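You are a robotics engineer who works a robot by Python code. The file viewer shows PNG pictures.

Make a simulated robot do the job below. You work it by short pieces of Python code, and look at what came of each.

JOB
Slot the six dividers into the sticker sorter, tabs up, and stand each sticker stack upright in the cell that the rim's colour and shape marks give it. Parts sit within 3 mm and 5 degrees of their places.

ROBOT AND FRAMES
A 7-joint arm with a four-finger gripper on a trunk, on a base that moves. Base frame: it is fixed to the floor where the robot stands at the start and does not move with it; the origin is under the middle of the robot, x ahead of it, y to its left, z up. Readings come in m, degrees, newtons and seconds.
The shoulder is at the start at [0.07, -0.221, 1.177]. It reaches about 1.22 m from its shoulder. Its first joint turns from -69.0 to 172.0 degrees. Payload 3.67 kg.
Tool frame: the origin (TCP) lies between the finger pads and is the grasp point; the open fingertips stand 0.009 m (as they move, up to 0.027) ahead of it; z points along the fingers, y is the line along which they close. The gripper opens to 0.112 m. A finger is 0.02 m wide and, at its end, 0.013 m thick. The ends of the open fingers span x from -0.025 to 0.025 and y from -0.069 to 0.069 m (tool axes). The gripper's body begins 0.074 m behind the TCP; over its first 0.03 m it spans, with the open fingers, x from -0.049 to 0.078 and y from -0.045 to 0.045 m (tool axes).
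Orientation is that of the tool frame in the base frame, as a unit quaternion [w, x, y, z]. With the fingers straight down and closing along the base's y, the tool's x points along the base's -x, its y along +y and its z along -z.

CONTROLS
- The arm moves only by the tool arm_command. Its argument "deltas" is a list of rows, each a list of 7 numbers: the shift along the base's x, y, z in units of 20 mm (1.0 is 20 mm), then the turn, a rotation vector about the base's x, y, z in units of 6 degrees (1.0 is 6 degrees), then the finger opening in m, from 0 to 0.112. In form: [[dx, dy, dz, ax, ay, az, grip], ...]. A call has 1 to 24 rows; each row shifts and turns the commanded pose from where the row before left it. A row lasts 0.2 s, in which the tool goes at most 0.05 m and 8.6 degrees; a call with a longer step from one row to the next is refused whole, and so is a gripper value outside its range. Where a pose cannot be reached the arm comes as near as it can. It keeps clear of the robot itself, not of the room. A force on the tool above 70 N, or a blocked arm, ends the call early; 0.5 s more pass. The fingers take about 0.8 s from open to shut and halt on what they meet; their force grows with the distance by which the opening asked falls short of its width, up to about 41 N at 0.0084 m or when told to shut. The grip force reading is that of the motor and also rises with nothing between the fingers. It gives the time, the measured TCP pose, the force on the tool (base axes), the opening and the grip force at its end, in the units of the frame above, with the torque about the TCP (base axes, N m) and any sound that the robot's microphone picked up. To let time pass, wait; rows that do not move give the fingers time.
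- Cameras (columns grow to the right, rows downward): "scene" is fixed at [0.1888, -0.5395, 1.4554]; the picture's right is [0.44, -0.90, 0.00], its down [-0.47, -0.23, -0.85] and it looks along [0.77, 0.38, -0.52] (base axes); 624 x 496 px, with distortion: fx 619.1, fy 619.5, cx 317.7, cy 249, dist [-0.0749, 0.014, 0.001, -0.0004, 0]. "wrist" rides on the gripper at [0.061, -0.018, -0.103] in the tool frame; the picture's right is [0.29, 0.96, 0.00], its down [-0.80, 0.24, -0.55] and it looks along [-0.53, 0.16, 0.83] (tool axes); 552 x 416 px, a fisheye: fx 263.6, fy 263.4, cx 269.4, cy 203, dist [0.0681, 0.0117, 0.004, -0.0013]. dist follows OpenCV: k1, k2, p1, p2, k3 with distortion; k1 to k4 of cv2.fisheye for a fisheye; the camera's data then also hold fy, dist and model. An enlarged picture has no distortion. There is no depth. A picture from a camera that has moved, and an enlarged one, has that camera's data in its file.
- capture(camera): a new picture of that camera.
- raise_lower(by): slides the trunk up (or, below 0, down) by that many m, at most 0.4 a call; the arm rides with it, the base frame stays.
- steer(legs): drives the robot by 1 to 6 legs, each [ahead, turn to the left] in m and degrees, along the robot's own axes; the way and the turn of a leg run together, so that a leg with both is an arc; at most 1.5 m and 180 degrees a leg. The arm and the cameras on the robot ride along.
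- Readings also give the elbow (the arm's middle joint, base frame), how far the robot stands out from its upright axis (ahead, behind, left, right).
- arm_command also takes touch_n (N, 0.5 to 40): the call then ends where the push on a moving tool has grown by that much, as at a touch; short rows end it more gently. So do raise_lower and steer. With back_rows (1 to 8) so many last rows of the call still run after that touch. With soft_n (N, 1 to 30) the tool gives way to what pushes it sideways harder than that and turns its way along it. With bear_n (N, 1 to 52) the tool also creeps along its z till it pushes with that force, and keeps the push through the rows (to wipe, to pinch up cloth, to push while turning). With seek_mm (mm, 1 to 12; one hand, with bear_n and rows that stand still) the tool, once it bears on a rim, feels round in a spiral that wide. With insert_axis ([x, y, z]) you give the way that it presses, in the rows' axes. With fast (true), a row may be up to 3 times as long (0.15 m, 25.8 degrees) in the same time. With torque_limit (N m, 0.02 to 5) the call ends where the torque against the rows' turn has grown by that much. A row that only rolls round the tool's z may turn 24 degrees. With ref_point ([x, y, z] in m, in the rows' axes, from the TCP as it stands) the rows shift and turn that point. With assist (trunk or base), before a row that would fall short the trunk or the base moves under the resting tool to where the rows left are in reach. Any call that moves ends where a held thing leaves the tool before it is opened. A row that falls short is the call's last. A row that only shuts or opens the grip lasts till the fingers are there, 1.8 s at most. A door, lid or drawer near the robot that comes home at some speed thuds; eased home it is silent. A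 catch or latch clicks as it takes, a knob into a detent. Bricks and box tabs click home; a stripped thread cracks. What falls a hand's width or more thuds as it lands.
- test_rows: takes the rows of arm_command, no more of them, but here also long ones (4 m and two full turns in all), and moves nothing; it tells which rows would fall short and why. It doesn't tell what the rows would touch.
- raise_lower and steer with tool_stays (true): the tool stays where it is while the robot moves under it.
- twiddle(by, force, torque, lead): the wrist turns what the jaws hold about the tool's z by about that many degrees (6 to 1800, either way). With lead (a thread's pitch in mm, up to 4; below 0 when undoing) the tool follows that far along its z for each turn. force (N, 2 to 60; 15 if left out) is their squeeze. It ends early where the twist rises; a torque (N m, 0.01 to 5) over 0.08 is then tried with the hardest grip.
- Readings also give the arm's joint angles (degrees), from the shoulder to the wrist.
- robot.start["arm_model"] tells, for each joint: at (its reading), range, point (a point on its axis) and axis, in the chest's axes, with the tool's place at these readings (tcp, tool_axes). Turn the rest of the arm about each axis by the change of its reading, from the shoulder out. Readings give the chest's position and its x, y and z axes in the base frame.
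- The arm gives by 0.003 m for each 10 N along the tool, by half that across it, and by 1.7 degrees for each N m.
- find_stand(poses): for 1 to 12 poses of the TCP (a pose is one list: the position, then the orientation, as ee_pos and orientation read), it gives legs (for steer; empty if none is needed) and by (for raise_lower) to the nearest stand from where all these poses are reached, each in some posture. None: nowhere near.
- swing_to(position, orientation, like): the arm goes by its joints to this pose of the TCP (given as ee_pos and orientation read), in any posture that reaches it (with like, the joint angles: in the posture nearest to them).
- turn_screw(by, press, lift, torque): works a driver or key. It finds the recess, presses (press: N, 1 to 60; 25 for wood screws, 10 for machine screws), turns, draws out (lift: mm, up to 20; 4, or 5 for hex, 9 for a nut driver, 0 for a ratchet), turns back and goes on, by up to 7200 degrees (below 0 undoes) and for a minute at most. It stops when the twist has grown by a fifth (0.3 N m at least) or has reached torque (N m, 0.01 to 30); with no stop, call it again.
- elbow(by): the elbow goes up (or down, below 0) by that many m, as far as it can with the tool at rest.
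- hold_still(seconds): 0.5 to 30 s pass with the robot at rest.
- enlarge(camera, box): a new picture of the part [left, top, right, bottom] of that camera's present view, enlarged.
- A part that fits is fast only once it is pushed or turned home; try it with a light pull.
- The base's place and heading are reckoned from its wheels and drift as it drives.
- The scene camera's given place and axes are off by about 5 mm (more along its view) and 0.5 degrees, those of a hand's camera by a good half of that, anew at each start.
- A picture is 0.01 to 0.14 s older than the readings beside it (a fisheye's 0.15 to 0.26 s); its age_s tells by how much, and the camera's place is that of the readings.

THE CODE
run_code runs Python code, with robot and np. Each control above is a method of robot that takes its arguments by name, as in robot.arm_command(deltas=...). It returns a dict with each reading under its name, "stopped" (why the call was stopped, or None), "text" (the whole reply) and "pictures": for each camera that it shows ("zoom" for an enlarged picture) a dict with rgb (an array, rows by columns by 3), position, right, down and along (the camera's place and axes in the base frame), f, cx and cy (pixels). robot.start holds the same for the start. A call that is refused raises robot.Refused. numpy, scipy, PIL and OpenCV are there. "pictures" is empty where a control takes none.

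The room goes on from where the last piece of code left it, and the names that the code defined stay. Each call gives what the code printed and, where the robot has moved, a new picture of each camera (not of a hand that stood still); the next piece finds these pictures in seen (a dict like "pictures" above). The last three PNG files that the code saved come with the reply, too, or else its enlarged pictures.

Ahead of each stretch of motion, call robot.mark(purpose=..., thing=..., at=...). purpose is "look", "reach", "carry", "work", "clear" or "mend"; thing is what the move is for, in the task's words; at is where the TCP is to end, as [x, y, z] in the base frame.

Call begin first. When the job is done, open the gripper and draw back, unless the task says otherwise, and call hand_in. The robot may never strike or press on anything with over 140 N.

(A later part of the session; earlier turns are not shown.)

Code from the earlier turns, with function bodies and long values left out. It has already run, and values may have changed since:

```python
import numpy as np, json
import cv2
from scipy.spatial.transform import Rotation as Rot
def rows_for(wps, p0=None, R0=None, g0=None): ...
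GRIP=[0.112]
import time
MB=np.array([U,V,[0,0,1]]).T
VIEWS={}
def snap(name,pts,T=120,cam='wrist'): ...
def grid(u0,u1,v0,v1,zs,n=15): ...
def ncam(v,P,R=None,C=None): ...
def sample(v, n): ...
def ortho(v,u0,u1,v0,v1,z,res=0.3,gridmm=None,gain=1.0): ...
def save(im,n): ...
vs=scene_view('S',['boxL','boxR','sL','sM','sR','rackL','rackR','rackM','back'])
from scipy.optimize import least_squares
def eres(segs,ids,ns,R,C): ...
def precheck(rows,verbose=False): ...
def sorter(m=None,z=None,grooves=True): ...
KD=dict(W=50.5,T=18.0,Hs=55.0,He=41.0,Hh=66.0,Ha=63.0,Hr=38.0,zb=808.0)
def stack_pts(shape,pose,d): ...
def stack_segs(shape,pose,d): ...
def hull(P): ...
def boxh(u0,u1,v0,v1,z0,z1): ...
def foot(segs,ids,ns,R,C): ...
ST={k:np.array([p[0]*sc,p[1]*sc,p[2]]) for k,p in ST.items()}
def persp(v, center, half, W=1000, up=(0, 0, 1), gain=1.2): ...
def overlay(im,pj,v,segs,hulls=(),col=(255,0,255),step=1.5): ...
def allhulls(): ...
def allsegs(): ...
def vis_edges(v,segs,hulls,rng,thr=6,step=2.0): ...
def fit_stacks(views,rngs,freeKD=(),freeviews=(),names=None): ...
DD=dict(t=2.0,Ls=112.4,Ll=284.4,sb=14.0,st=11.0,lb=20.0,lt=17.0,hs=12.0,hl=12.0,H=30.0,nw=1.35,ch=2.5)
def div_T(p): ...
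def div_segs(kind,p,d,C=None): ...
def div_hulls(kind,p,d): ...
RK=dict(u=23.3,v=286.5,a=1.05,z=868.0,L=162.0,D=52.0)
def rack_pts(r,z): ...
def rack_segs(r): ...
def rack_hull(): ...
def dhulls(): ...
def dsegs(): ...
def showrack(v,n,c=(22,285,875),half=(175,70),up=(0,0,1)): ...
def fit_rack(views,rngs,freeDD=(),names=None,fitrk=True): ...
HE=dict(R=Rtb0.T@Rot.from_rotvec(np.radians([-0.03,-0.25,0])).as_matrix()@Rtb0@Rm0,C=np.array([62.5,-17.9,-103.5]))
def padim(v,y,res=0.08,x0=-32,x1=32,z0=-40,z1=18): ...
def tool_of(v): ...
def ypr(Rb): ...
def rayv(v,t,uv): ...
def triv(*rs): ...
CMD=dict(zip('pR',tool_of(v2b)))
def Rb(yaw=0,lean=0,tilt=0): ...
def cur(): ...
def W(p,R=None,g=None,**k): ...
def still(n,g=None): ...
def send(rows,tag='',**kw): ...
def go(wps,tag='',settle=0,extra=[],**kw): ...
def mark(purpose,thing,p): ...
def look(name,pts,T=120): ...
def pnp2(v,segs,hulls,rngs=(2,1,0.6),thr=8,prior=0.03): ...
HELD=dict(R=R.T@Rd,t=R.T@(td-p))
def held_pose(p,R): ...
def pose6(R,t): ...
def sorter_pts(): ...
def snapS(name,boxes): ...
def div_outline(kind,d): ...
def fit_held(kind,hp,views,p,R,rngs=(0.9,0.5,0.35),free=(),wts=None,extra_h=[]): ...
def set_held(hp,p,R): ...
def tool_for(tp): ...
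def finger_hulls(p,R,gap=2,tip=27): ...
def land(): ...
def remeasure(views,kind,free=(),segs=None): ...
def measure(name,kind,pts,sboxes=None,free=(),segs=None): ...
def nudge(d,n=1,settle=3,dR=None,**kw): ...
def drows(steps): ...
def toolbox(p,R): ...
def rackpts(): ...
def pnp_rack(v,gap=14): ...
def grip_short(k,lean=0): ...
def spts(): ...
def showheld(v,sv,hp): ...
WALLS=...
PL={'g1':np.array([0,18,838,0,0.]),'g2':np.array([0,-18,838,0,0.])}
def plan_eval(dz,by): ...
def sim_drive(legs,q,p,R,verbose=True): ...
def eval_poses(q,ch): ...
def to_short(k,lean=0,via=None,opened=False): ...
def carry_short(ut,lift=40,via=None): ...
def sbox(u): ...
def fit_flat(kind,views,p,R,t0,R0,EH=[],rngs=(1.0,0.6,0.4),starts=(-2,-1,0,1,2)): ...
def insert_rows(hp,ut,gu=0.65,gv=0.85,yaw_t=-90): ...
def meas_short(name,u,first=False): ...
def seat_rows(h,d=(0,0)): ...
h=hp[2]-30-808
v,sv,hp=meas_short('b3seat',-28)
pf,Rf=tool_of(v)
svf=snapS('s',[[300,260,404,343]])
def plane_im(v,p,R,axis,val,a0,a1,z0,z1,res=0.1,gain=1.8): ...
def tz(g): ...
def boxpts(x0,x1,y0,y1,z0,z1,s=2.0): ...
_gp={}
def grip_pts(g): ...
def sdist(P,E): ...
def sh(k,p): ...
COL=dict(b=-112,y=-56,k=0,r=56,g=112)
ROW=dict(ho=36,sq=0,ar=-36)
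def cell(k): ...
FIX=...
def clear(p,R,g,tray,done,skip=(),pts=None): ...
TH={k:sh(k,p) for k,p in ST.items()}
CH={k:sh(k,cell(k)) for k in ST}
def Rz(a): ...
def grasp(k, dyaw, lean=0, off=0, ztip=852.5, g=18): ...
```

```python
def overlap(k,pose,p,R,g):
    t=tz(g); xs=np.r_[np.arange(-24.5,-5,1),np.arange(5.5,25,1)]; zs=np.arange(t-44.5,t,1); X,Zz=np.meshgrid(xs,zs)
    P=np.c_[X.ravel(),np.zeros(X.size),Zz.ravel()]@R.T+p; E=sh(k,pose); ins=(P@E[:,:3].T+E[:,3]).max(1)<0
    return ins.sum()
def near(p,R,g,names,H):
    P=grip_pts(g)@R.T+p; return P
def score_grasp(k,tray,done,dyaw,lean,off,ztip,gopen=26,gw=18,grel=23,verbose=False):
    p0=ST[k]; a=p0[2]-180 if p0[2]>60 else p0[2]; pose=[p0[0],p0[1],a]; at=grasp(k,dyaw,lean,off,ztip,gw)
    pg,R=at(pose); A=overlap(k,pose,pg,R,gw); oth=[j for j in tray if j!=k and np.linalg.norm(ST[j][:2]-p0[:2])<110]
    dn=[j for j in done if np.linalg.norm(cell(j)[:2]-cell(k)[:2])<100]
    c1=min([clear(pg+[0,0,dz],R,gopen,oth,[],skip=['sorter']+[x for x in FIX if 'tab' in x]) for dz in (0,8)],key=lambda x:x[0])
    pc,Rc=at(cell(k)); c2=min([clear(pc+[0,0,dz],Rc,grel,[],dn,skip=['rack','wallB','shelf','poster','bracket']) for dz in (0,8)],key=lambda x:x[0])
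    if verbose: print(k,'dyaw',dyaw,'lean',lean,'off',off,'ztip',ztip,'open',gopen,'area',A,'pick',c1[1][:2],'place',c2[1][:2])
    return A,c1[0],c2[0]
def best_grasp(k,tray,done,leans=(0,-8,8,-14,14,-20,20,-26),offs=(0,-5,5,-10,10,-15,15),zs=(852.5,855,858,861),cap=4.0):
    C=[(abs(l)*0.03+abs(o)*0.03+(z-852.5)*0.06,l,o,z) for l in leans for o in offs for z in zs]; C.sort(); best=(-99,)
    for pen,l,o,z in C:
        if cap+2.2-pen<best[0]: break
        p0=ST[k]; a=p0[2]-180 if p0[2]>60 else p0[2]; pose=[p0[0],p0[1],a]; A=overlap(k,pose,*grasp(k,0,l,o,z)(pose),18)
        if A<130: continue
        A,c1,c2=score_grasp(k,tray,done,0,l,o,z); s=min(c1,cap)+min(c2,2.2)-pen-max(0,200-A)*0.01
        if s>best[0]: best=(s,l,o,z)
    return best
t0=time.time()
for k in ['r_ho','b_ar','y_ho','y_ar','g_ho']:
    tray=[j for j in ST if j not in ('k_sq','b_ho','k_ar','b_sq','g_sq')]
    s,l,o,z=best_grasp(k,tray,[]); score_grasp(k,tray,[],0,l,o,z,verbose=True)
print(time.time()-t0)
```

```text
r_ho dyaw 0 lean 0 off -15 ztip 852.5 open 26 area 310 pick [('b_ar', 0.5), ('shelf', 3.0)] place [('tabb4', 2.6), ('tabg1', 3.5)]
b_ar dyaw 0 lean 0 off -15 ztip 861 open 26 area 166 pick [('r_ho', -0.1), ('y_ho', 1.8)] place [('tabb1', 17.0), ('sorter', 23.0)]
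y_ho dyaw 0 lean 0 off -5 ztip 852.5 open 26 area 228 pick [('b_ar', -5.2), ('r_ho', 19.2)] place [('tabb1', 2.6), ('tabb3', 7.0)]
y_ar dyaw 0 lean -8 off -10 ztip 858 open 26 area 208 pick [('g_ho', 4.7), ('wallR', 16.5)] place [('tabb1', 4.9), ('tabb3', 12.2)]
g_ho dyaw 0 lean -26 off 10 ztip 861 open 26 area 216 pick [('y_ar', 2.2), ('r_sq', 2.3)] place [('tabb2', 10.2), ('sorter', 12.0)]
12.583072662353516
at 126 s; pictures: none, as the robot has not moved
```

```python
def best_grasp(k,tray,done,leans=(0,-6,6,-12,12,-18,18,-24),offs=(0,-5,5,-10,10,-15,15,-19,19,-22,22),zs=(852.5,855,858,860),cap=3.5,gopen=25):
    C=[(abs(l)*0.03+abs(o)*0.03+(z-852.5)*0.06,l,o,z) for l in leans for o in offs for z in zs]; C.sort(); best=(-99,0,0,852.5)
    p0=ST[k]; a=p0[2]-180 if p0[2]>60 else p0[2]; pose=[p0[0],p0[1],a]
    for pen,l,o,z in C:
        if cap+2.0-pen<best[0]: break
        A=overlap(k,pose,*grasp(k,0,l,o,z)(pose),18)
        if A<130: continue
        A,c1,c2=score_grasp(k,tray,done,0,l,o,z,gopen); s=min(c1,cap)+min(c2,2.0)-pen-max(0,200-A)*0.01
        if s>best[0]: best=(s,l,o,z)
    return best
def plan(order):
    tray=list(ST); done=[]; G={}
    for k in order:
        if k not in ('y_sq','k_ho'):
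            s,l,o,z=best_grasp(k,tray,done); score_grasp(k,tray,done,0,l,o,z,25,verbose=True); G[k]=(l,o,z)
        tray.remove(k); done.append(k)
    return G
t0=time.time()
G=plan(['y_sq','k_ar','b_ho','k_sq','r_ho','b_ar','g_sq','y_ho','r_ar','g_ar','k_ho','b_sq','y_ar','g_ho','r_sq']); print(time.time()-t0)
```

```text
k_ar dyaw 0 lean 0 off 0 ztip 852.5 open 25 area 436 pick [('g_sq', 5.8), ('b_sq', 18.8)] place [('tabb4', 2.6), ('tabb3', 2.6)]
b_ho dyaw 0 lean -6 off 0 ztip 852.5 open 25 area 207 pick [('y_ho', 3.4), ('k_sq', 11.7)] place [('tabb1', 5.0), ('y_sq@', 6.1)]
k_sq dyaw 0 lean 0 off 0 ztip 852.5 open 25 area 440 pick [('r_ho', 12.6), ('b_ar', 14.6)] place [('k_ar@', 2.2), ('tabb4', 2.6)]
r_ho dyaw 0 lean 6 off -19 ztip 852.5 open 25 area 336 pick [('b_ar', 1.6), ('rack', 3.7)] place [('k_sq@', 2.2), ('tabb4', 3.2)]
b_ar dyaw 0 lean 6 off -22 ztip 858 open 25 area 240 pick [('y_ho', 3.6), ('rack', 8.6)] place [('sorter', 17.4), ('tabb1', 22.5)]
g_sq dyaw 0 lean 12 off -5 ztip 858 open 25 area 240 pick [('y_ho', 3.6), ('g_ar', 4.0)] place [('wallR', 3.7), ('tabb2', 10.8)]
y_ho dyaw 0 lean 0 off 0 ztip 852.5 open 25 area 198 pick [('k_ho', 33.2), ('g_ar', 40.0)] place [('y_sq@', 2.2), ('tabb1', 2.6)]
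r_ar dyaw 0 lean 0 off 0 ztip 852.5 open 25 area 436 pick [('g_ar', 5.4), ('g_ho', 12.7)] place [('tabb2', 2.6), ('tabb4', 2.6)]
g_ar dyaw 0 lean 0 off 0 ztip 852.5 open 25 area 436 pick [('k_ho', 3.6), ('rack', 24.0)] place [('g_sq@', 2.2), ('tabb2', 2.6)]
b_sq dyaw 0 lean 0 off 0 ztip 852.5 open 25 area 440 pick [('y_ar', 12.4), ('g_ho', 19.3)] place [('b_ho@', 2.2), ('b_ar@', 2.2)]
y_ar dyaw 0 lean -6 off -10 ztip 855 open 25 area 298 pick [('g_ho', 3.8), ('wallR', 12.8)] place [('y_sq@', 2.2), ('b_sq@', 2.2)]
g_ho dyaw 0 lean -24 off 15 ztip 852.5 open 25 area 418 pick [('r_sq', 3.9), ('wallR', 10.5)] place [('g_sq@', 2.2), ('sorter', 4.3)]
r_sq dyaw 0 lean -12 off 0 ztip 855 open 25 area 354 pick [('wallR', 5.4), ('rack', 18.0)] place [('tabb4', 2.1), ('r_ho@', 2.2)]
17.497608184814453
at 126 s; pictures: none, as the robot has not moved
```

```python
_gp0=grip_pts
def grip_pts(g):
    g=round(g,1)
    if ('u',g) in _gp: return _gp['u',g]
    P=_gp0(g).copy(); up=P[:,2]<=-74; n=np.linalg.norm(P[up,:2],axis=1); P[up,:2]*=(1+7/np.maximum(n,20))[:,None]; _gp['u',g]=P; return P
def score_grasp(k,tray,done,dyaw,lean,off,ztip,gopen=26,gw=18,grel=23,verbose=False):
    p0=ST[k]; a=p0[2]-180 if p0[2]>60 else p0[2]; pose=[p0[0],p0[1],a]; at=grasp(k,dyaw,lean,off,ztip,gw)
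    pg,R=at(pose); A=overlap(k,pose,pg,R,gw); oth=[j for j in tray if j!=k and np.linalg.norm(ST[j][:2]-p0[:2])<110]
    dn=[j for j in done if np.linalg.norm(cell(j)[:2]-cell(k)[:2])<100]
    c1=min([clear(pg+[0,0,dz],R,g,oth,[],skip=['sorter']+[x for x in FIX if 'tab' in x]) for dz,g in ((0,gopen),(8,gopen),(0,gw))],key=lambda x:x[0])
    pc,Rc=at(cell(k)); c2=min([clear(pc+[0,0,dz],Rc,g,[],dn,skip=['rack','wallB','shelf','poster','bracket']) for dz,g in ((0,grel),(8,grel),(0,gw))],key=lambda x:x[0])
    if verbose: print(k,'dyaw',dyaw,'lean',lean,'off',off,'ztip',ztip,'open',gopen,'area',A,'pick',c1[1][:3],'place',c2[1][:3])
    return A,c1[0],c2[0]
res=[]
for l in list(range(-36,-19,4))+list(range(36,61,4)):
    for o in range(-24,25,2):
        for z in range(852,880,2):
            pose=list(ST['y_sq']); pg,R=grasp('y_sq',-90,l,o,z,50)(pose); A=overlap('y_sq',pose,pg,R,50)
            if A<100: continue
            P=grip_pts(57)@R.T+pg; c=min(sdist(P,FIX['rack']),sdist(P,TH['r_sq']))
            if c>0.5: res.append((c+min(A,160)*0.02,c,A,l,o,z))
res.sort(reverse=True)
for x in res[:5]+[x for x in res if x[3]>0][:4]+[x for x in res if x[3]<0][:4]: score_grasp('y_sq',list(ST),[],-90,x[3],x[4],x[5],57,50,57,True)
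```

```text
y_sq dyaw -90 lean 36 off -14 ztip 868 open 57 area 103 pick [('rack', 2.5), ('r_sq', 2.6), ('r_ar', 20.1)] place [('tabb1', 3.5), ('tabb3', 3.5), ('tabg2', 8.4)]
y_sq dyaw -90 lean -24 off 20 ztip 864 open 57 area 113 pick [('r_sq', 2.0), ('rack', 2.9), ('r_ar', 7.0)] place [('tabb1', 4.0), ('tabb3', 4.0), ('tabg2', 9.8)]
y_sq dyaw -90 lean 40 off -14 ztip 868 open 57 area 124 pick [('r_sq', 1.7), ('rack', 2.8), ('r_ar', 18.4)] place [('tabb1', 2.1), ('tabb3', 2.1), ('tabg2', 8.0)]
y_sq dyaw -90 lean -28 off 20 ztip 864 open 57 area 133 pick [('rack', 1.6), ('r_sq', 2.3), ('r_ar', 8.8)] place [('tabb1', 2.4), ('tabb3', 2.4), ('tabg2', 8.9)]
y_sq dyaw -90 lean -28 off 20 ztip 866 open 57 area 101 pick [('rack', 2.4), ('r_sq', 3.0), ('r_ar', 11.4)] place [('tabb1', 4.4), ('tabb3', 4.4), ('tabg2', 10.2)]
y_sq dyaw -90 lean 36 off -14 ztip 868 open 57 area 103 pick [('rack', 2.5), ('r_sq', 2.6), ('r_ar', 20.1)] place [('tabb1', 3.5), ('tabb3', 3.5), ('tabg2', 8.4)]
y_sq dyaw -90 lean 40 off -14 ztip 868 open 57 area 124 pick [('r_sq', 1.7), ('rack', 2.8), ('r_ar', 18.4)] place [('tabb1', 2.1), ('tabb3', 2.1), ('tabg2', 8.0)]
y_sq dyaw -90 lean 44 off -14 ztip 870 open 57 area 114 pick [('r_sq', 1.7), ('rack', 2.7), ('r_ar', 17.7)] place [('tabb1', 2.8), ('tabb3', 2.8), ('tabg2', 8.8)]
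y_sq dyaw -90 lean 40 off -16 ztip 866 open 57 area 171 pick [('rack', 0.8), ('r_sq', 2.2), ('r_ar', 18.7)] place [('tabb1', 0.1), ('tabb3', 0.1), ('tabg2', 8.6)]
y_sq dyaw -90 lean -24 off 20 ztip 864 open 57 area 113 pick [('r_sq', 2.0), ('rack', 2.9), ('r_ar', 7.0)] place [('tabb1', 4.0), ('tabb3', 4.0), ('tabg2', 9.8)]
y_sq dyaw -90 lean -28 off 20 ztip 864 open 57 area 133 pick [('rack', 1.6), ('r_sq', 2.3), ('r_ar', 8.8)] place [('tabb1', 2.4), ('tabb3', 2.4), ('tabg2', 8.9)]
y_sq dyaw -90 lean -28 off 20 ztip 866 open 57 area 101 pick [('rack', 2.4), ('r_sq', 3.0), ('r_ar', 11.4)] place [('tabb1', 4.4), ('tabb3', 4.4), ('tabg2', 10.2)]
y_sq dyaw -90 lean -28 off 20 ztip 862 open 57 area 169 pick [('r_sq', 0.3), ('rack', 1.3), ('r_ar', 7.0)] place [('tabb1', 0.4), ('tabb3', 0.4), ('tabg2', 7.9)]
at 126 s; pictures: none, as the robot has not moved
```

```python
res=[]
for l in range(-32,-19,2):
    for o in np.arange(17,23.1,0.5):
        for z in np.arange(861,868,0.5):
            pose=list(ST['y_sq']); pg,R=grasp('y_sq',-90,l,o,z,50)(pose); A=overlap('y_sq',pose,pg,R,50)
            if A<105: continue
            P=grip_pts(57)@R.T+pg; c=min(sdist(P,FIX['rack']),sdist(P,TH['r_sq']))
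            res.append((c+min(A,160)*0.02,c,A,l,o,z))
res.sort(reverse=True)
for x in res[:4]: score_grasp('y_sq',list(ST),[],-90,x[3],x[4],x[5],57,50,57,True)
print()
G=plan(['y_sq','k_ar','b_ho','k_sq','r_ho','b_ar','y_ho','g_sq','r_ar','g_ar','k_ho','y_ar','b_sq','g_ho','r_sq'])
```

```text
y_sq dyaw -90 lean -26 off 20.5 ztip 863.5 open 57 area 130 pick [('r_sq', 1.7), ('rack', 2.3), ('r_ar', 7.2)] place [('tabb1', 2.7), ('tabb3', 2.7), ('tabg2', 8.9)]
y_sq dyaw -90 lean -26 off 20.5 ztip 864.0 open 57 area 120 pick [('r_sq', 2.2), ('rack', 2.6), ('r_ar', 7.7)] place [('tabb1', 3.2), ('tabb3', 3.2), ('tabg2', 9.4)]
y_sq dyaw -90 lean -30 off 21.0 ztip 863.0 open 57 area 156 pick [('rack', 1.4), ('r_sq', 1.5), ('wallB', 6.9)] place [('tabb1', 0.7), ('tabb3', 0.7), ('tabg2', 7.6)]
y_sq dyaw -90 lean -24 off 19.5 ztip 864.0 open 57 area 115 pick [('r_sq', 2.0), ('rack', 2.4), ('r_ar', 7.3)] place [('tabb1', 4.0), ('tabb3', 4.0), ('tabg2', 9.8)]

k_ar dyaw 0 lean 0 off 0 ztip 852.5 open 25 area 436 pick [('g_sq', 5.8), ('b_sq', 18.8), ('g_ar', 19.9)] place [('tabb4', 2.6), ('tabb3', 2.6), ('tabg2', 3.5)]
b_ho dyaw 0 lean -6 off 0 ztip 852.5 open 25 area 207 pick [('y_ho', 3.4), ('k_sq', 11.7), ('b_ar', 19.5)] place [('tabb1', 5.0), ('y_sq@', 6.1), ('sorter', 11.9)]
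k_sq dyaw 0 lean 0 off 0 ztip 852.5 open 25 area 440 pick [('r_ho', 12.6), ('b_ar', 14.1), ('y_ho', 26.3)] place [('k_ar@', 2.2), ('tabb4', 2.6), ('tabb3', 2.6)]
r_ho dyaw 0 lean 6 off -19 ztip 852.5 open 25 area 336 pick [('b_ar', 1.6), ('rack', 3.7), ('shelf', 16.6)] place [('k_sq@', 2.2), ('tabb4', 3.2), ('tabg1', 5.3)]
b_ar dyaw 0 lean 6 off -22 ztip 858 open 25 area 240 pick [('y_ho', 3.6), ('rack', 8.6), ('shelf', 16.2)] place [('sorter', 17.4), ('tabb1', 22.5), ('y_sq@', 24.8)]
y_ho dyaw 0 lean 0 off 15 ztip 852.5 open 25 area 308 pick [('g_sq', 4.6), ('g_ar', 40.7), ('k_ho', 48.1)] place [('y_sq@', 2.2), ('k_sq@', 2.2), ('tabb3', 2.6)]
g_sq dyaw 0 lean 0 off 0 ztip 852.5 open 25 area 440 pick [('g_ar', 4.1), ('k_ho', 12.3), ('shelf', 36.3)] place [('tabb2', 2.6), ('r_ho@', 10.0), ('sorter', 14.5)]
r_ar dyaw 0 lean 0 off 0 ztip 852.5 open 25 area 436 pick [('g_ar', 5.4), ('g_ho', 12.7), ('r_sq', 28.5)] place [('tabb2', 2.6), ('tabb4', 2.6), ('g_sq@', 6.0)]
g_ar dyaw 0 lean 0 off 0 ztip 852.5 open 25 area 436 pick [('k_ho', 3.6), ('rack', 24.0), ('b_sq', 43.4)] place [('g_sq@', 2.2), ('tabb2', 2.6), ('r_ar@', 7.0)]
y_ar dyaw 0 lean -12 off -5 ztip 858 open 25 area 218 pick [('g_ho', 2.3), ('b_sq', 5.0), ('wallR', 13.2)] place [('y_sq@', 2.2), ('b_ar@', 2.8), ('tabb1', 2.9)]
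b_sq dyaw 0 lean 0 off 0 ztip 852.5 open 25 area 440 pick [('g_ho', 19.3), ('wallR', 46.1), ('rack', 84.3)] place [('b_ho@', 2.2), ('b_ar@', 2.2), ('tabb1', 2.6)]
g_ho dyaw 0 lean -24 off 15 ztip 852.5 open 25 area 418 pick [('wallR', 3.8), ('r_sq', 3.9), ('rack', 34.5)] place [('g_sq@', 2.2), ('sorter', 4.3), ('tabb2', 11.0)]
r_sq dyaw 0 lean -18 off 5 ztip 852.5 open 25 area 468 pick [('wallR', 4.6), ('rack', 14.0), ('wallB', 135.5)] place [('r_ho@', 2.2), ('r_ar@', 2.2), ('g_sq@', 2.5)]
at 126 s; pictures: none, as the robot has not moved
```

```python
DONE={}
def stack_local_pts(k):
    F,K=stack_pts(k[2:],[0,0,0,0],KD); P=[]
    for s in segs_all(F,K): 
        n=max(2,int(np.linalg.norm(s[1]-s[0])/2)); P.append(s[0]+np.linspace(0,1,n)[:,None]*(s[1]-s[0]))
    for y in (-4.5,0,4.5): P.append(np.c_[np.linspace(-25,25,13),np.full(13,y),np.zeros(13)])
    return np.vstack(P)
def segs_all(F,K):
    n=len(F); return [(P[i],P[(i+1)%n]) for P in (F,K) for i in range(n)]+[(F[i],K[i]) for i in range(n)]
def pathcheck(rows,skip=(),held=None,g0=None,start=0):
    p,R=CMD['p'].copy(),CMD['R'].copy(); g=(GRIP[0] if g0 is None else g0)*1000; worst={}
    obs=dict(FIX); obs.update({k:sh(k,q) for k,q in ST.items()}); obs.update({k+'@':sh(k,q) for k,q in DONE.items()})
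    hobs={k:E for k,E in obs.items() if k!='sorter'}; hobs.update({'wall%d'%i:E for i,E in enumerate(WALLS)})
    for k,q in PL.items(): hobs['div'+k]=boxh(-140,140,q[1]-1,q[1]+1,808,838) if k[0]=='g' else boxh(q[0]-1,q[0]+1,-55,55,808,838)
    HP=stack_local_pts(held)@HELD['R'].T+HELD['t'] if held else None
    for i,row in enumerate(rows):
        if not any(row[:6]) and abs(row[6]*1000-g)<0.1: continue
        for j in range(3):
            p=p+MB.T@np.array(row[:3])*20/3; R=MB.T@Rot.from_rotvec(np.radians(np.array(row[3:6])*2)).as_matrix()@MB@R
            gg=g+(row[6]*1000-g)*(j+1)/3; gg=HELD['w'] if held else max(gg,18 if skip else 2)
            if i<start: continue
            P=grip_pts(round(gg))@R.T+p
            for k,E in obs.items():
                if k in skip: continue
                d=sdist(P,E); 
                if d<worst.get(k,(99,))[0]: worst[k]=(round(float(d),1),i)
            if held:
                P=HP@R.T+p
                for k,E in hobs.items():
                    if k in skip: continue
                    d=sdist(P,E)
                    if d<worst.get('h:'+k,(99,))[0]: worst['h:'+k]=(round(float(d),1),i)
        g=row[6]*1000
    o=sorted(worst,key=lambda k:worst[k][0]); print('   path',[(k,worst[k]) for k in o[:5]]); return worst[o[0]][0] if o else 99
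def go2(wps,tag='',settle=0,extra=[],skip=(),held=None,minc=1.2,start=0,pre=[],**kw):
    rows=pre+rows_for(wps,g0=(pre[-1][6] if pre else None)); rows+=extra; rows+=still(settle,rows[-1][6])
    assert pathcheck(rows,skip,held,start=start)>minc,'path too close'
    precheck(rows)
    if len(rows)>24:
        n=len(rows)-24 if len(rows)-24>2 else 3; raise AssertionError('rows %d'%len(rows))
    return send(rows,tag,**kw)
k='y_sq'; at=grasp(k,-90,-26,20.5,863.9,50); pg,Rg=at(ST[k]); print(pg,ypr(Rg),tz(57),tz(50))
p=CMD['p'].copy()
wps=[W(p+[0,0,24],step=0.016),W(p+[0,0,62],step=0.025,rad=0.015),W(pg+[-25,-45,48],Rg,g=57,step=0.04,rad=0.03),W(pg+[0,0,34],step=0.025,rad=0.01),W(pg+[0,0,18],step=0.009)]
print(robot.test_rows(deltas=rows_for(wps+[W(pg)]))['text']); precheck(rows_for(wps,g0=0.014),True)
mark('clear','short divider',p+[0,0,40]); send(still(1,0.014),'open')
mark('reach','yellow square stack',pg)
r=go2(wps,'pre y_sq',settle=3,skip=['sorter','tabb3','tabg2','tabg1'])
```

```text
[129.0966 209.3616 886.4814] [-92.957 -26.     -0.   ] 24.32444997507757 25.12412121199239
every row is in reach
pred elbow max u -56.0 end [ -93.  -79. 1286.] margins [ 19.  50. 136.  27.  15.  27. 149.]
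t 126.8 b [-30.  -19.  857.6] yaw,lean,tilt [-89.94   3.01  -0.11] F [-0.1  0.7 -0.5] T [ 0.01  0.02 -0.02] gap 0.0139 0.1 elb [ -55. -281. 1491.] q [144  37 -11 116 128  25   1] stop None ['mean force: [-0.27, -0.35, 0.8]']
   est [-28.4 -19.6 858.8] [-89.95   3.21  -0.08] est-read [ 1.6 -0.6  1.2]
   path [('y_sq', (7.7, 12)), ('rack', (8.6, 12)), ('r_sq', (12.0, 12)), ('g_ho', (21.0, 12)), ('wallR', (21.3, 12))]
t 130.2 b [125.7 210.1 901.5] yaw,lean,tilt [-92.85 -26.06  -0.02] F [0.8 0.9 0.4] T [ 0.01 -0.02  0.01] gap 0.0568 0.1 elb [ -80.  -86. 1280.] q [107  29  16  44 143  89 -21] stop None ['mean force: [0.17, 0.03, -0.29]']
   est [129.1 209.4 904.5] [-92.96 -26.    -0.  ] est-read [ 3.4 -0.8  3. ]
at 130 s; pictures: scene, wrist
```

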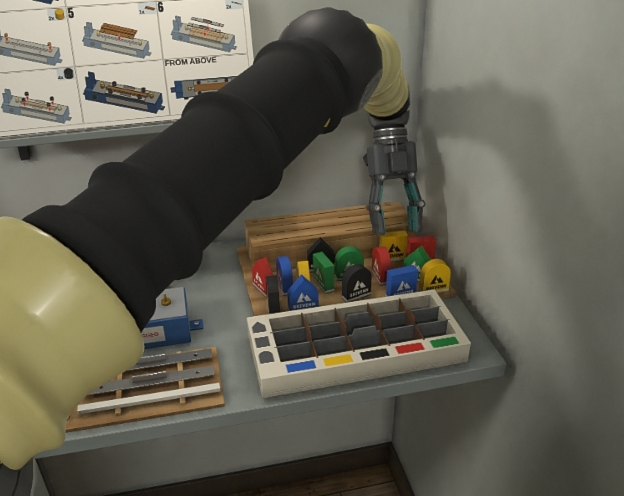

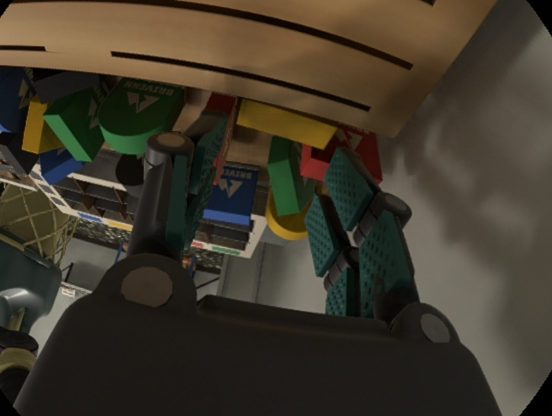

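```python
def rack_slots():
    S=[]; c,s=np.cos(np.radians(RK['a'])),np.sin(np.radians(RK['a']))
    for v0,us in [(244.6,[(-116,0),(44,160)]),(270.7,[(-122,165)])]:
        for u0,u1 in us:
            for dv in (-1.35,1.35): S.append(((u0,v0+0.0136*u0+dv,868.4),(u1,v0+0.0136*u1+dv,868.4),0))
    return S
def placed_hulls(): return [sh(k,q) for k,q in DONE.items()]
def placed_segs(): return sum([stack_segs(k[2:],q,KD) for k,q in DONE.items()],[])
def world_hulls(): return [sh(k,q) for k,q in ST.items()]+placed_hulls()+WALLS+[rack_hull()]+sum([div_hulls(k[0],q,DD) for k,q in PL.items()],[])
def locate(v,gap,extra=[],rngs=(3,1.5,0.7,0.45),eh=[]):
    return pnp2(v,sorter()+allsegs()+rack_segs(RK)+extra,world_hulls()+finger_hulls(CMD['p'],CMD['R'],gap,tz(gap))+eh,rngs,thr=10)
v=look('y_sq pre',np.r_[grid(-60,200,90,280,[864],10),grid(-100,150,-80,60,[838],6),grid(100,160,180,230,[880],4)])
e0=dict(CMD); p,R=locate(v,57,rack_slots())
im,pj,_=persp(v,(110,190,864),(100,60),1200,up=(0,0,1),gain=1.5); save(overlay(im,pj,v,allsegs()+rack_segs(RK)+rack_slots()+sorter(),world_hulls(),step=2.5),'a1')
vf2=dict(name='f2',tiles=v['tiles'],R=HE['R'],C=HE['C']); save(padim(vf2,28.4,z0=-25,z1=35),'pads')
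```

```text
y_sq pre n 1799 inl 1681 med 0.089 tool [128.42 210.61 903.47] [-92.69 -26.23   0.16] vis-est [-0.68  1.25 -1.01] [ 0.26 -0.23  0.16] vis-read [2.7 0.5 2. ]
at 130 s; pictures: a1.png, pads.png
```

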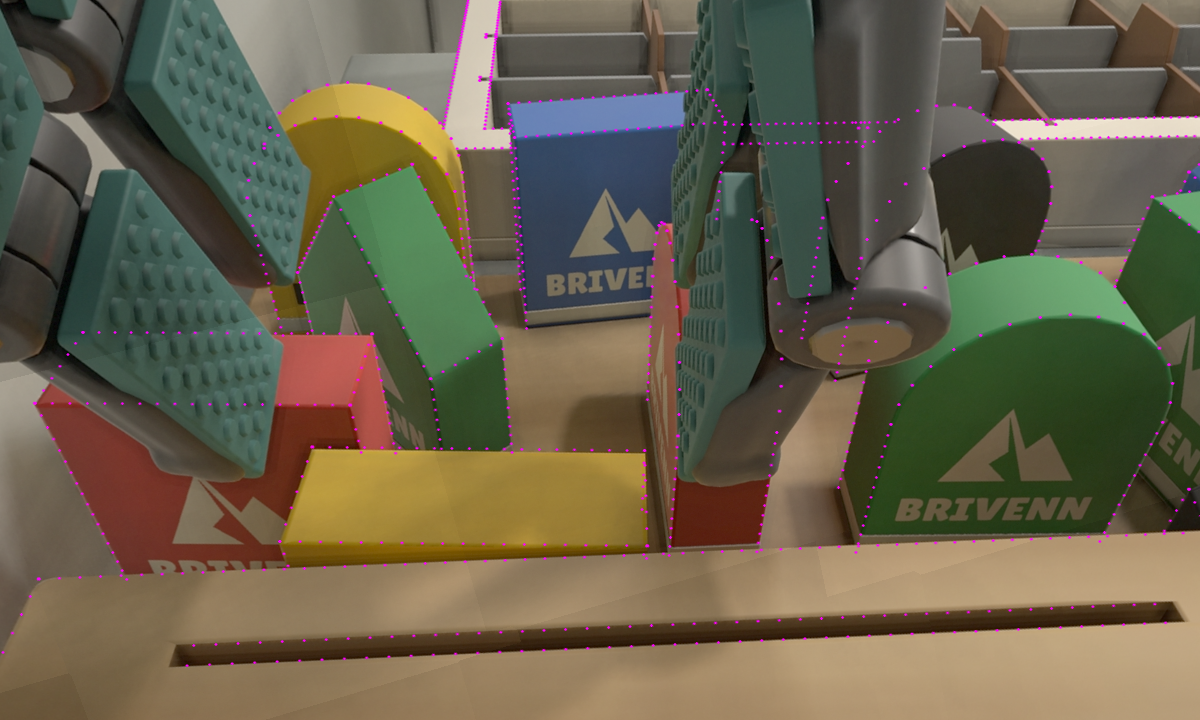

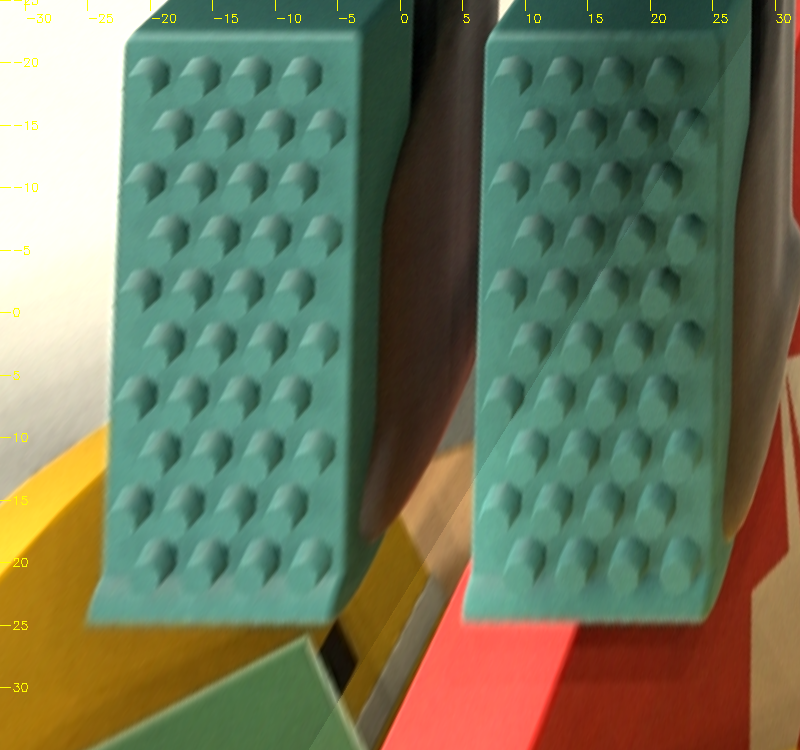

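```python
def tz(g): return float(np.interp(g,[0,18,30,50,57,112],[25.7,26.1,26.3,25.6,25.0,9.0]))
_gp.clear()
def blend(p,R,w=0.65):
    CMD['p']=CMD['p']+w*(p-CMD['p']); CMD['R']=Rot.from_rotvec(w*Rot.from_matrix(R@CMD['R'].T).as_rotvec()).as_matrix()@CMD['R']
blend(p,R)
pg,Rg=at(ST[k]); print(pg, clear(pg,Rg,57,['r_sq'],[])[1], overlap(k,ST[k],pg,Rg,50))
r=go2([W(pg+[0,0,9],Rg,step=0.005),W(pg,step=0.003)],'down y_sq',settle=2,skip=['y_sq'],touch_n=3)
v=look('y_sq at',np.r_[grid(-60,200,90,280,[864],10),grid(100,160,180,230,[870],4)])
p,R=locate(v,57,rack_slots()); print(clear(p,R,57,['r_sq'],[])[1], overlap(k,ST[k],p,R,50))
im,pj,_=persp(v,(130,205,864),(60,40),1000,up=(0,0,1),gain=1.5); save(overlay(im,pj,v,allsegs()+rack_segs(RK)+rack_slots()+sorter(),world_hulls(),step=2.5),'a1')
```

```text
[129.1074 209.5699 886.9091] [('r_sq', 2.4), ('rack', 2.7), ('wallR', 21.2)] 122
   path [('r_sq', (2.4, 3)), ('rack', (2.7, 4)), ('r_ar', (8.3, 4)), ('g_ho', (14.5, 4)), ('wallB', (21.0, 0))]
t 131.8 b [126.5 208.2 884.3] yaw,lean,tilt [-92.85 -26.06  -0.02] F [ 1.2 -0.6  0.2] T [ 0.02 -0.03  0.  ] gap 0.0568 0.0 elb [ -80.  -84. 1266.] q [106  29  17  44 143  88 -21] stop None ['mean force: [-0.15, 0.21, 0.6]']
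   est [129.1 209.6 886.9] [-92.96 -26.    -0.  ] est-read [2.6 1.3 2.6]
y_sq at n 1586 inl 1482 med 0.088 tool [129.86 210.06 886.18] [-92.72 -26.2    0.11] vis-est [ 0.75  0.49 -0.73] [ 0.24 -0.2   0.11] vis-read [3.4 1.8 1.9]
[('r_sq', 1.9), ('rack', 2.3), ('wallR', 20.6)] 136
at 132 s; pictures: scene, wrist, a1.png
```

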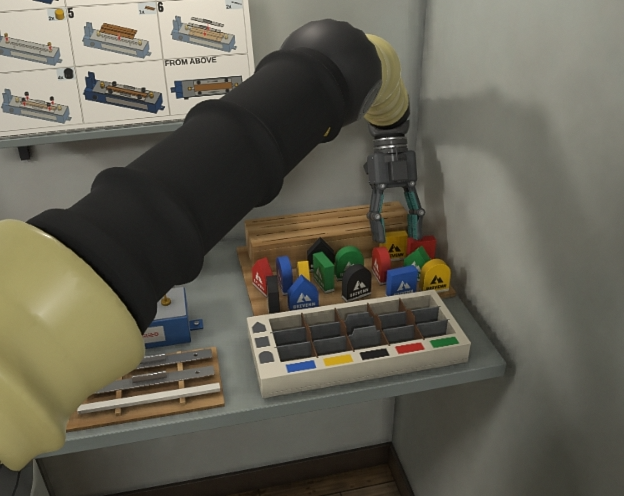

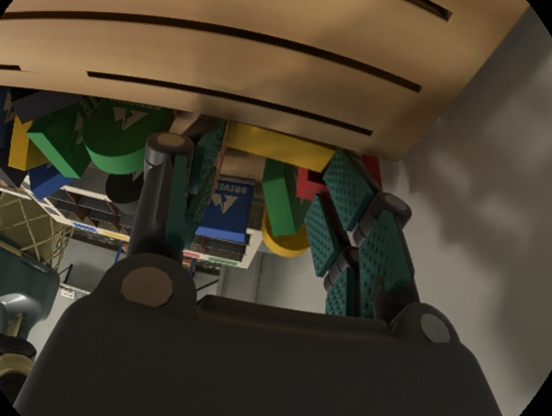

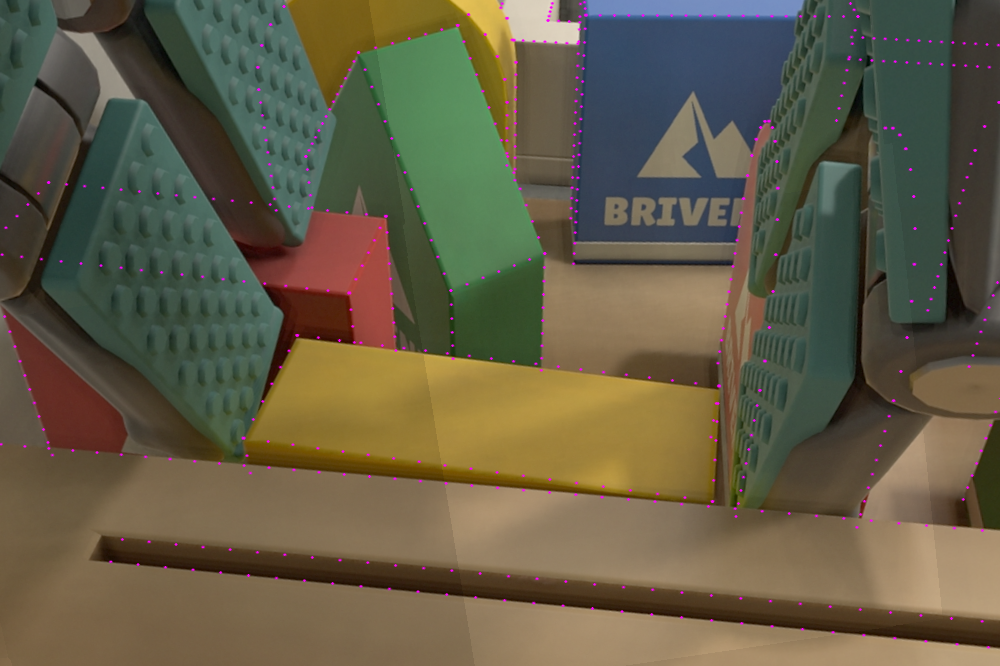

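```python
def take(k,p,R,w):
    q=ST.pop(k); a=q[2]-180 if q[2]>60 else q[2]; Rs=Rz(a); t=R.T@(np.array([q[0],q[1],808.])-p); t[1]=0
    Rl=R.T@Rs
    # the pads square the stack up
    ax=0 if w==50 else 1; n=Rl[:,ax]; tgt=np.array([0,np.sign(n[1]),0]); Rl=Rot.from_rotvec(np.cross(n,tgt)).as_matrix()@Rl
    HELD.clear(); HELD.update(R=Rl,t=t,w=w,k=k)
def tool_for_stack(u,v,z,a=0): R=Rz(a)@HELD['R'].T; return np.array([u,v,z])-R@HELD['t'],R
def carry_stack(k,zh=846,zfly=882,lift1=None,via=None):
    p=CMD['p'].copy(); c=cell(k); pt,Rt_=tool_for_stack(c[0],c[1],zh); pf=pt+[0,0,zfly-zh]
    mark('carry',NAME(k),pt-[0,0,zh-808]); up=p+[0,0,zfly-808]
    wps=[W(p+[0,0,10],step=0.008)]+(via if via is not None else [W(up+[0,0,3],step=0.025,rad=0.008)])+[W(pf+[0,0,4],Rt_,step=0.04,astep=8.4,rad=0.008),W(pt+[0,0,7],step=0.016),W(pt,step=0.007)]
    return go2(wps,'carry '+k,settle=3,held=k,start=1,skip=())
def NAME(k): return dict(b='blue',y='yellow',k='black',r='red',g='green')[k[0]]+' '+dict(sq='square',ho='house',ar='arch')[k[2:]]+' sticker stack'
blend(p,R,0.8); pv,Rv=p,R
r=send(still(1,0.043)+still(1,0.043),'grip')
assert 0.046<r['finger_gap']<0.052
take(k,pv,Rv,50); print(HELD)
r=carry_stack(k,zh=855)
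```

```text
t 132.9 b [127.1 208.  885.7] yaw,lean,tilt [-92.92 -26.02  -0.3 ] F [-0.   0.4  1.9] T [ 0.06 -0.07  0.01] gap 0.0501 24.5 elb [ -77.  -88. 1269.] q [106  30  17  44 143  88 -21] stop None ['mean force: [0.48, -0.15, 1.3]']
   est [129.7 210.  886.3] [-92.77 -26.16   0.09] est-read [2.7 2.  0.6]
{'R': array([[-0.    ,  0.8973, -0.4415],
       [ 1.    ,  0.    , -0.    ],
       [-0.    , -0.4415, -0.8973]]), 't': array([42.3688,  0.    , 66.2887]), 'w': 50, 'k': 'y_sq'}
   path [('h:rack', (5.1, 2)), ('h:tabb3', (5.2, 13)), ('h:tabb1', (5.2, 13)), ('rack', (6.9, 1)), ('r_sq', (8.4, 1))]
t 136.4 b [-59.3  -9.8 932.2] yaw,lean,tilt [-90.42 -26.42  -0.46] F [-0.7  0.2  0.5] T [-0.   -0.02  0.03] gap 0.0501 24.6 elb [ -62. -249. 1476.] q [140  37   5 106 132  68   4] stop None ['mean force: [-0.03, -0.1, -0.48]']
   est [-56.   -8.7 933.2] [-90.  -26.2   0. ] est-read [3.3 1.  1. ]
at 136 s; pictures: scene, wrist
```

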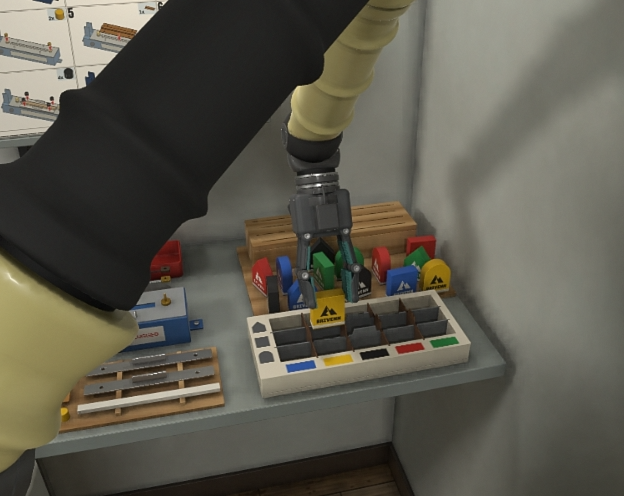

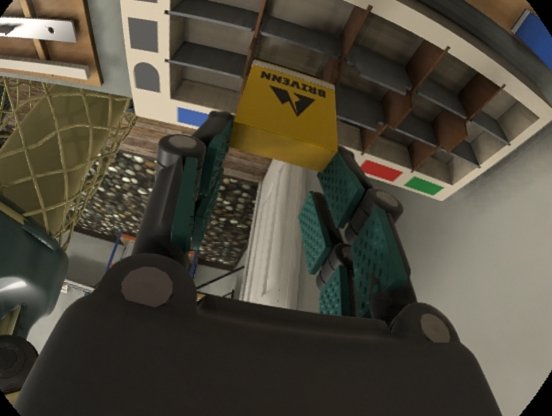

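```python
def stack_segs6(k,R,t):
    F,K=stack_pts(k[2:],[0,0,0,0],KD); F=F@R.T+t; K=K@R.T+t; n=len(F); S=[]
    for P in (F,K): S+=[(P[i],P[(i+1)%n],0) for i in range(n)]
    S+=[(F[i],K[i],0) for i in (range(n) if k[2:]!='ar' else [0,1])]
    return S,hull(np.vstack([F,K]))
def fit_stack6(k,views,R0,t0,EH,rngs=(2.0,1.2,0.7,0.45),wts=(1,0.6),pri=(0.03,0.25)):
    x=np.zeros(6)
    def P(x): 
        Rr=Rot.from_rotvec(np.radians(x[3:])).as_matrix(); c=t0+R0@np.array([0,0,45.]); return Rr@R0,c+Rr@(t0-c)+x[:3]
    for rg in rngs:
        S,H=stack_segs6(k,*P(x)); obs=[vis_edges(v,S,[H]+EH,rg,thr=6,step=1.0) for v in views]
        f=lambda x: np.concatenate([eres(stack_segs6(k,*P(x))[0],*obs[j],v['R'],v['C'])*wts[j] for j,v in enumerate(views) if len(obs[j][0])]+[pri[0]*x[:3]*5,pri[1]*x[3:]])
        s=least_squares(f,x,loss='cauchy',f_scale=max(0.1,rg/5),max_nfev=15); x=s.x
    R,t=P(x); print('  stack',k,np.round(t,2),'rot',np.round(np.degrees(Rot.from_matrix(R).as_rotvec()),2),'dx',np.round(x,2),'n',[len(o[0]) for o in obs],'inl',int((abs(s.fun)<0.2).sum()))
    return R,t
def sbox2(u,v,z):
    c=np.array(ncam(vs,np.array([[u,v,z]],float))[0]); x=317.7+619.1*c[0]; y=249+619.5*c[1]; return [int(x-52),int(y-42),int(x+52),int(y+41)]
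def meas_stack(k,w=0.7,T=130):
    c=cell(k); Rs,ts=held_pose(CMD['p'],CMD['R'])
    v=snap(k,np.r_[grid(-160,150,-80,65,[838],10),grid(c[0]-25,c[0]+25,c[1]-9,c[1]+9,[ts[2],ts[2]+55],3),grid(c[0]-40,c[0]+120,90,200,[850],3)],T); v['R']=CMD['R']@HE['R']; v['C']=CMD['p']+CMD['R']@HE['C']
    sv=snapS('s',[sbox2(c[0],c[1],ts[2]+20)])
    p,R=locate(v,HELD['w'],placed_segs(),eh=[stack_segs6(k,Rs,ts)[1]])
    Rs,ts=fit_stack6(k,[v,sv],*held_pose(p,R),world_hulls()+finger_hulls(p,R,HELD['w'],tz(HELD['w'])))
    HELD.update(R=R.T@Rs,t=R.T@(ts-p)); S,H=stack_segs6(k,Rs,ts); HH=world_hulls()+[H]
    im,pj,_=persp(v,ts+[0,0,25],(55,55),600,up=-R[:,0],gain=1.3); i1=overlay(im,pj,v,S+sorter()+placed_segs(),HH,step=2.5)
    im,pj,_=persp(sv,ts+[0,0,20],(55,55),600,gain=1.3); i2=overlay(im,pj,sv,S+sorter()+placed_segs(),HH,step=2.5); save(np.hstack([i1,i2]),'a1')
    blend(p,R,w); return v,sv,Rs,ts
v,sv,Rs,ts=meas_stack(k)
```

```text
y_sq n 790 inl 787 med 0.032 tool [-55.89  -9.14 933.39] [-90.39 -26.1   -0.35] vis-est [ 0.11 -0.39  0.21] [-0.39  0.1  -0.35] vis-read [3.4 0.7 1.2]
  stack y_sq [-55.36  -0.42 854.74] rot [ 0.03 -0.24 -0.2 ] dx [ 0.13 -0.1  -0.48 -0.07  0.08  0.03] n [198, 199] inl 382
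at 136 s; pictures: a1.png
```

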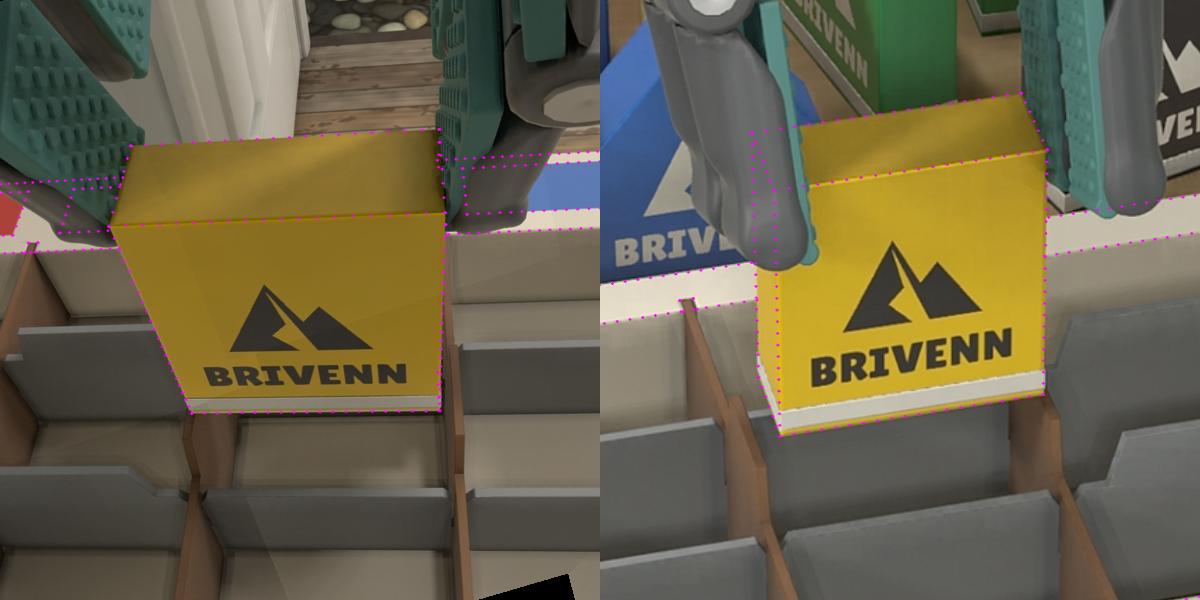

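```python
def lower_stack(k,touch=3.0,du=0,dv=0):
    c=cell(k); pt,Rt_=tool_for_stack(c[0]+du,c[1]+dv,808); p=CMD['p'].copy(); h=p[2]-pt[2]
    rows=rows_for([W([pt[0],pt[1],p[2]-3],Rt_,step=0.005),W(pt+[0,0,3],step=0.005)])+drows([[0,0,-1.5],[0,0,-1.2],[0,0,-1.0],[0,0,-0.8],[0,0,-0.5]])+still(2)
    pathcheck(rows[:-5],held=k); precheck(rows)
    r=send(rows,'lower '+k,touch_n=touch); Rs,ts=held_pose(CMD['p'],CMD['R']); print('   stack est',np.round(ts,1)); return r,ts
r,ts=lower_stack(k)
v,sv,Rs,ts=meas_stack(k,1.0)
```

```text
path [('h:tabb3', (1.8, 0)), ('h:tabb1', (2.0, 10)), ('h:divb1', (2.0, 10)), ('h:divb3', (2.0, 10)), ('tabb1', (3.1, 10))]
t 139.4 b [-58.8 -10.1 885.6] yaw,lean,tilt [-90.42 -26.42  -0.46] F [-0.7 -0.5  0.4] T [0.03 0.02 0.02] gap 0.0501 24.8 elb [ -55. -229. 1452.] q [135  37   5 105 131  64   5] stop stopped in row 12: the force on the tool changed by as much as was asked; the commanded pose now lies on the row's line, as far along as the tool got []
   est [-56.5  -8.8 887.1] [-90.42 -26.42  -0.46] est-read [2.3 1.3 1.5]
   stack est [-55.8  -0.5 808.4]
y_sq n 818 inl 816 med 0.036 tool [-56.42  -8.3  886.8 ] [-90.29 -26.08  -0.19] vis-est [ 0.08  0.5  -0.3 ] [0.13 0.34 0.27] vis-read [2.4 1.8 1.2]
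  stack y_sq [-56.14   0.45 808.19] rot [ 0.01 -0.06 -0.24] dx [-0.02  0.02  0.03 -0.04  0.03 -0.06] n [133, 98] inl 234
at 139 s; pictures: scene, wrist, a1.png
```

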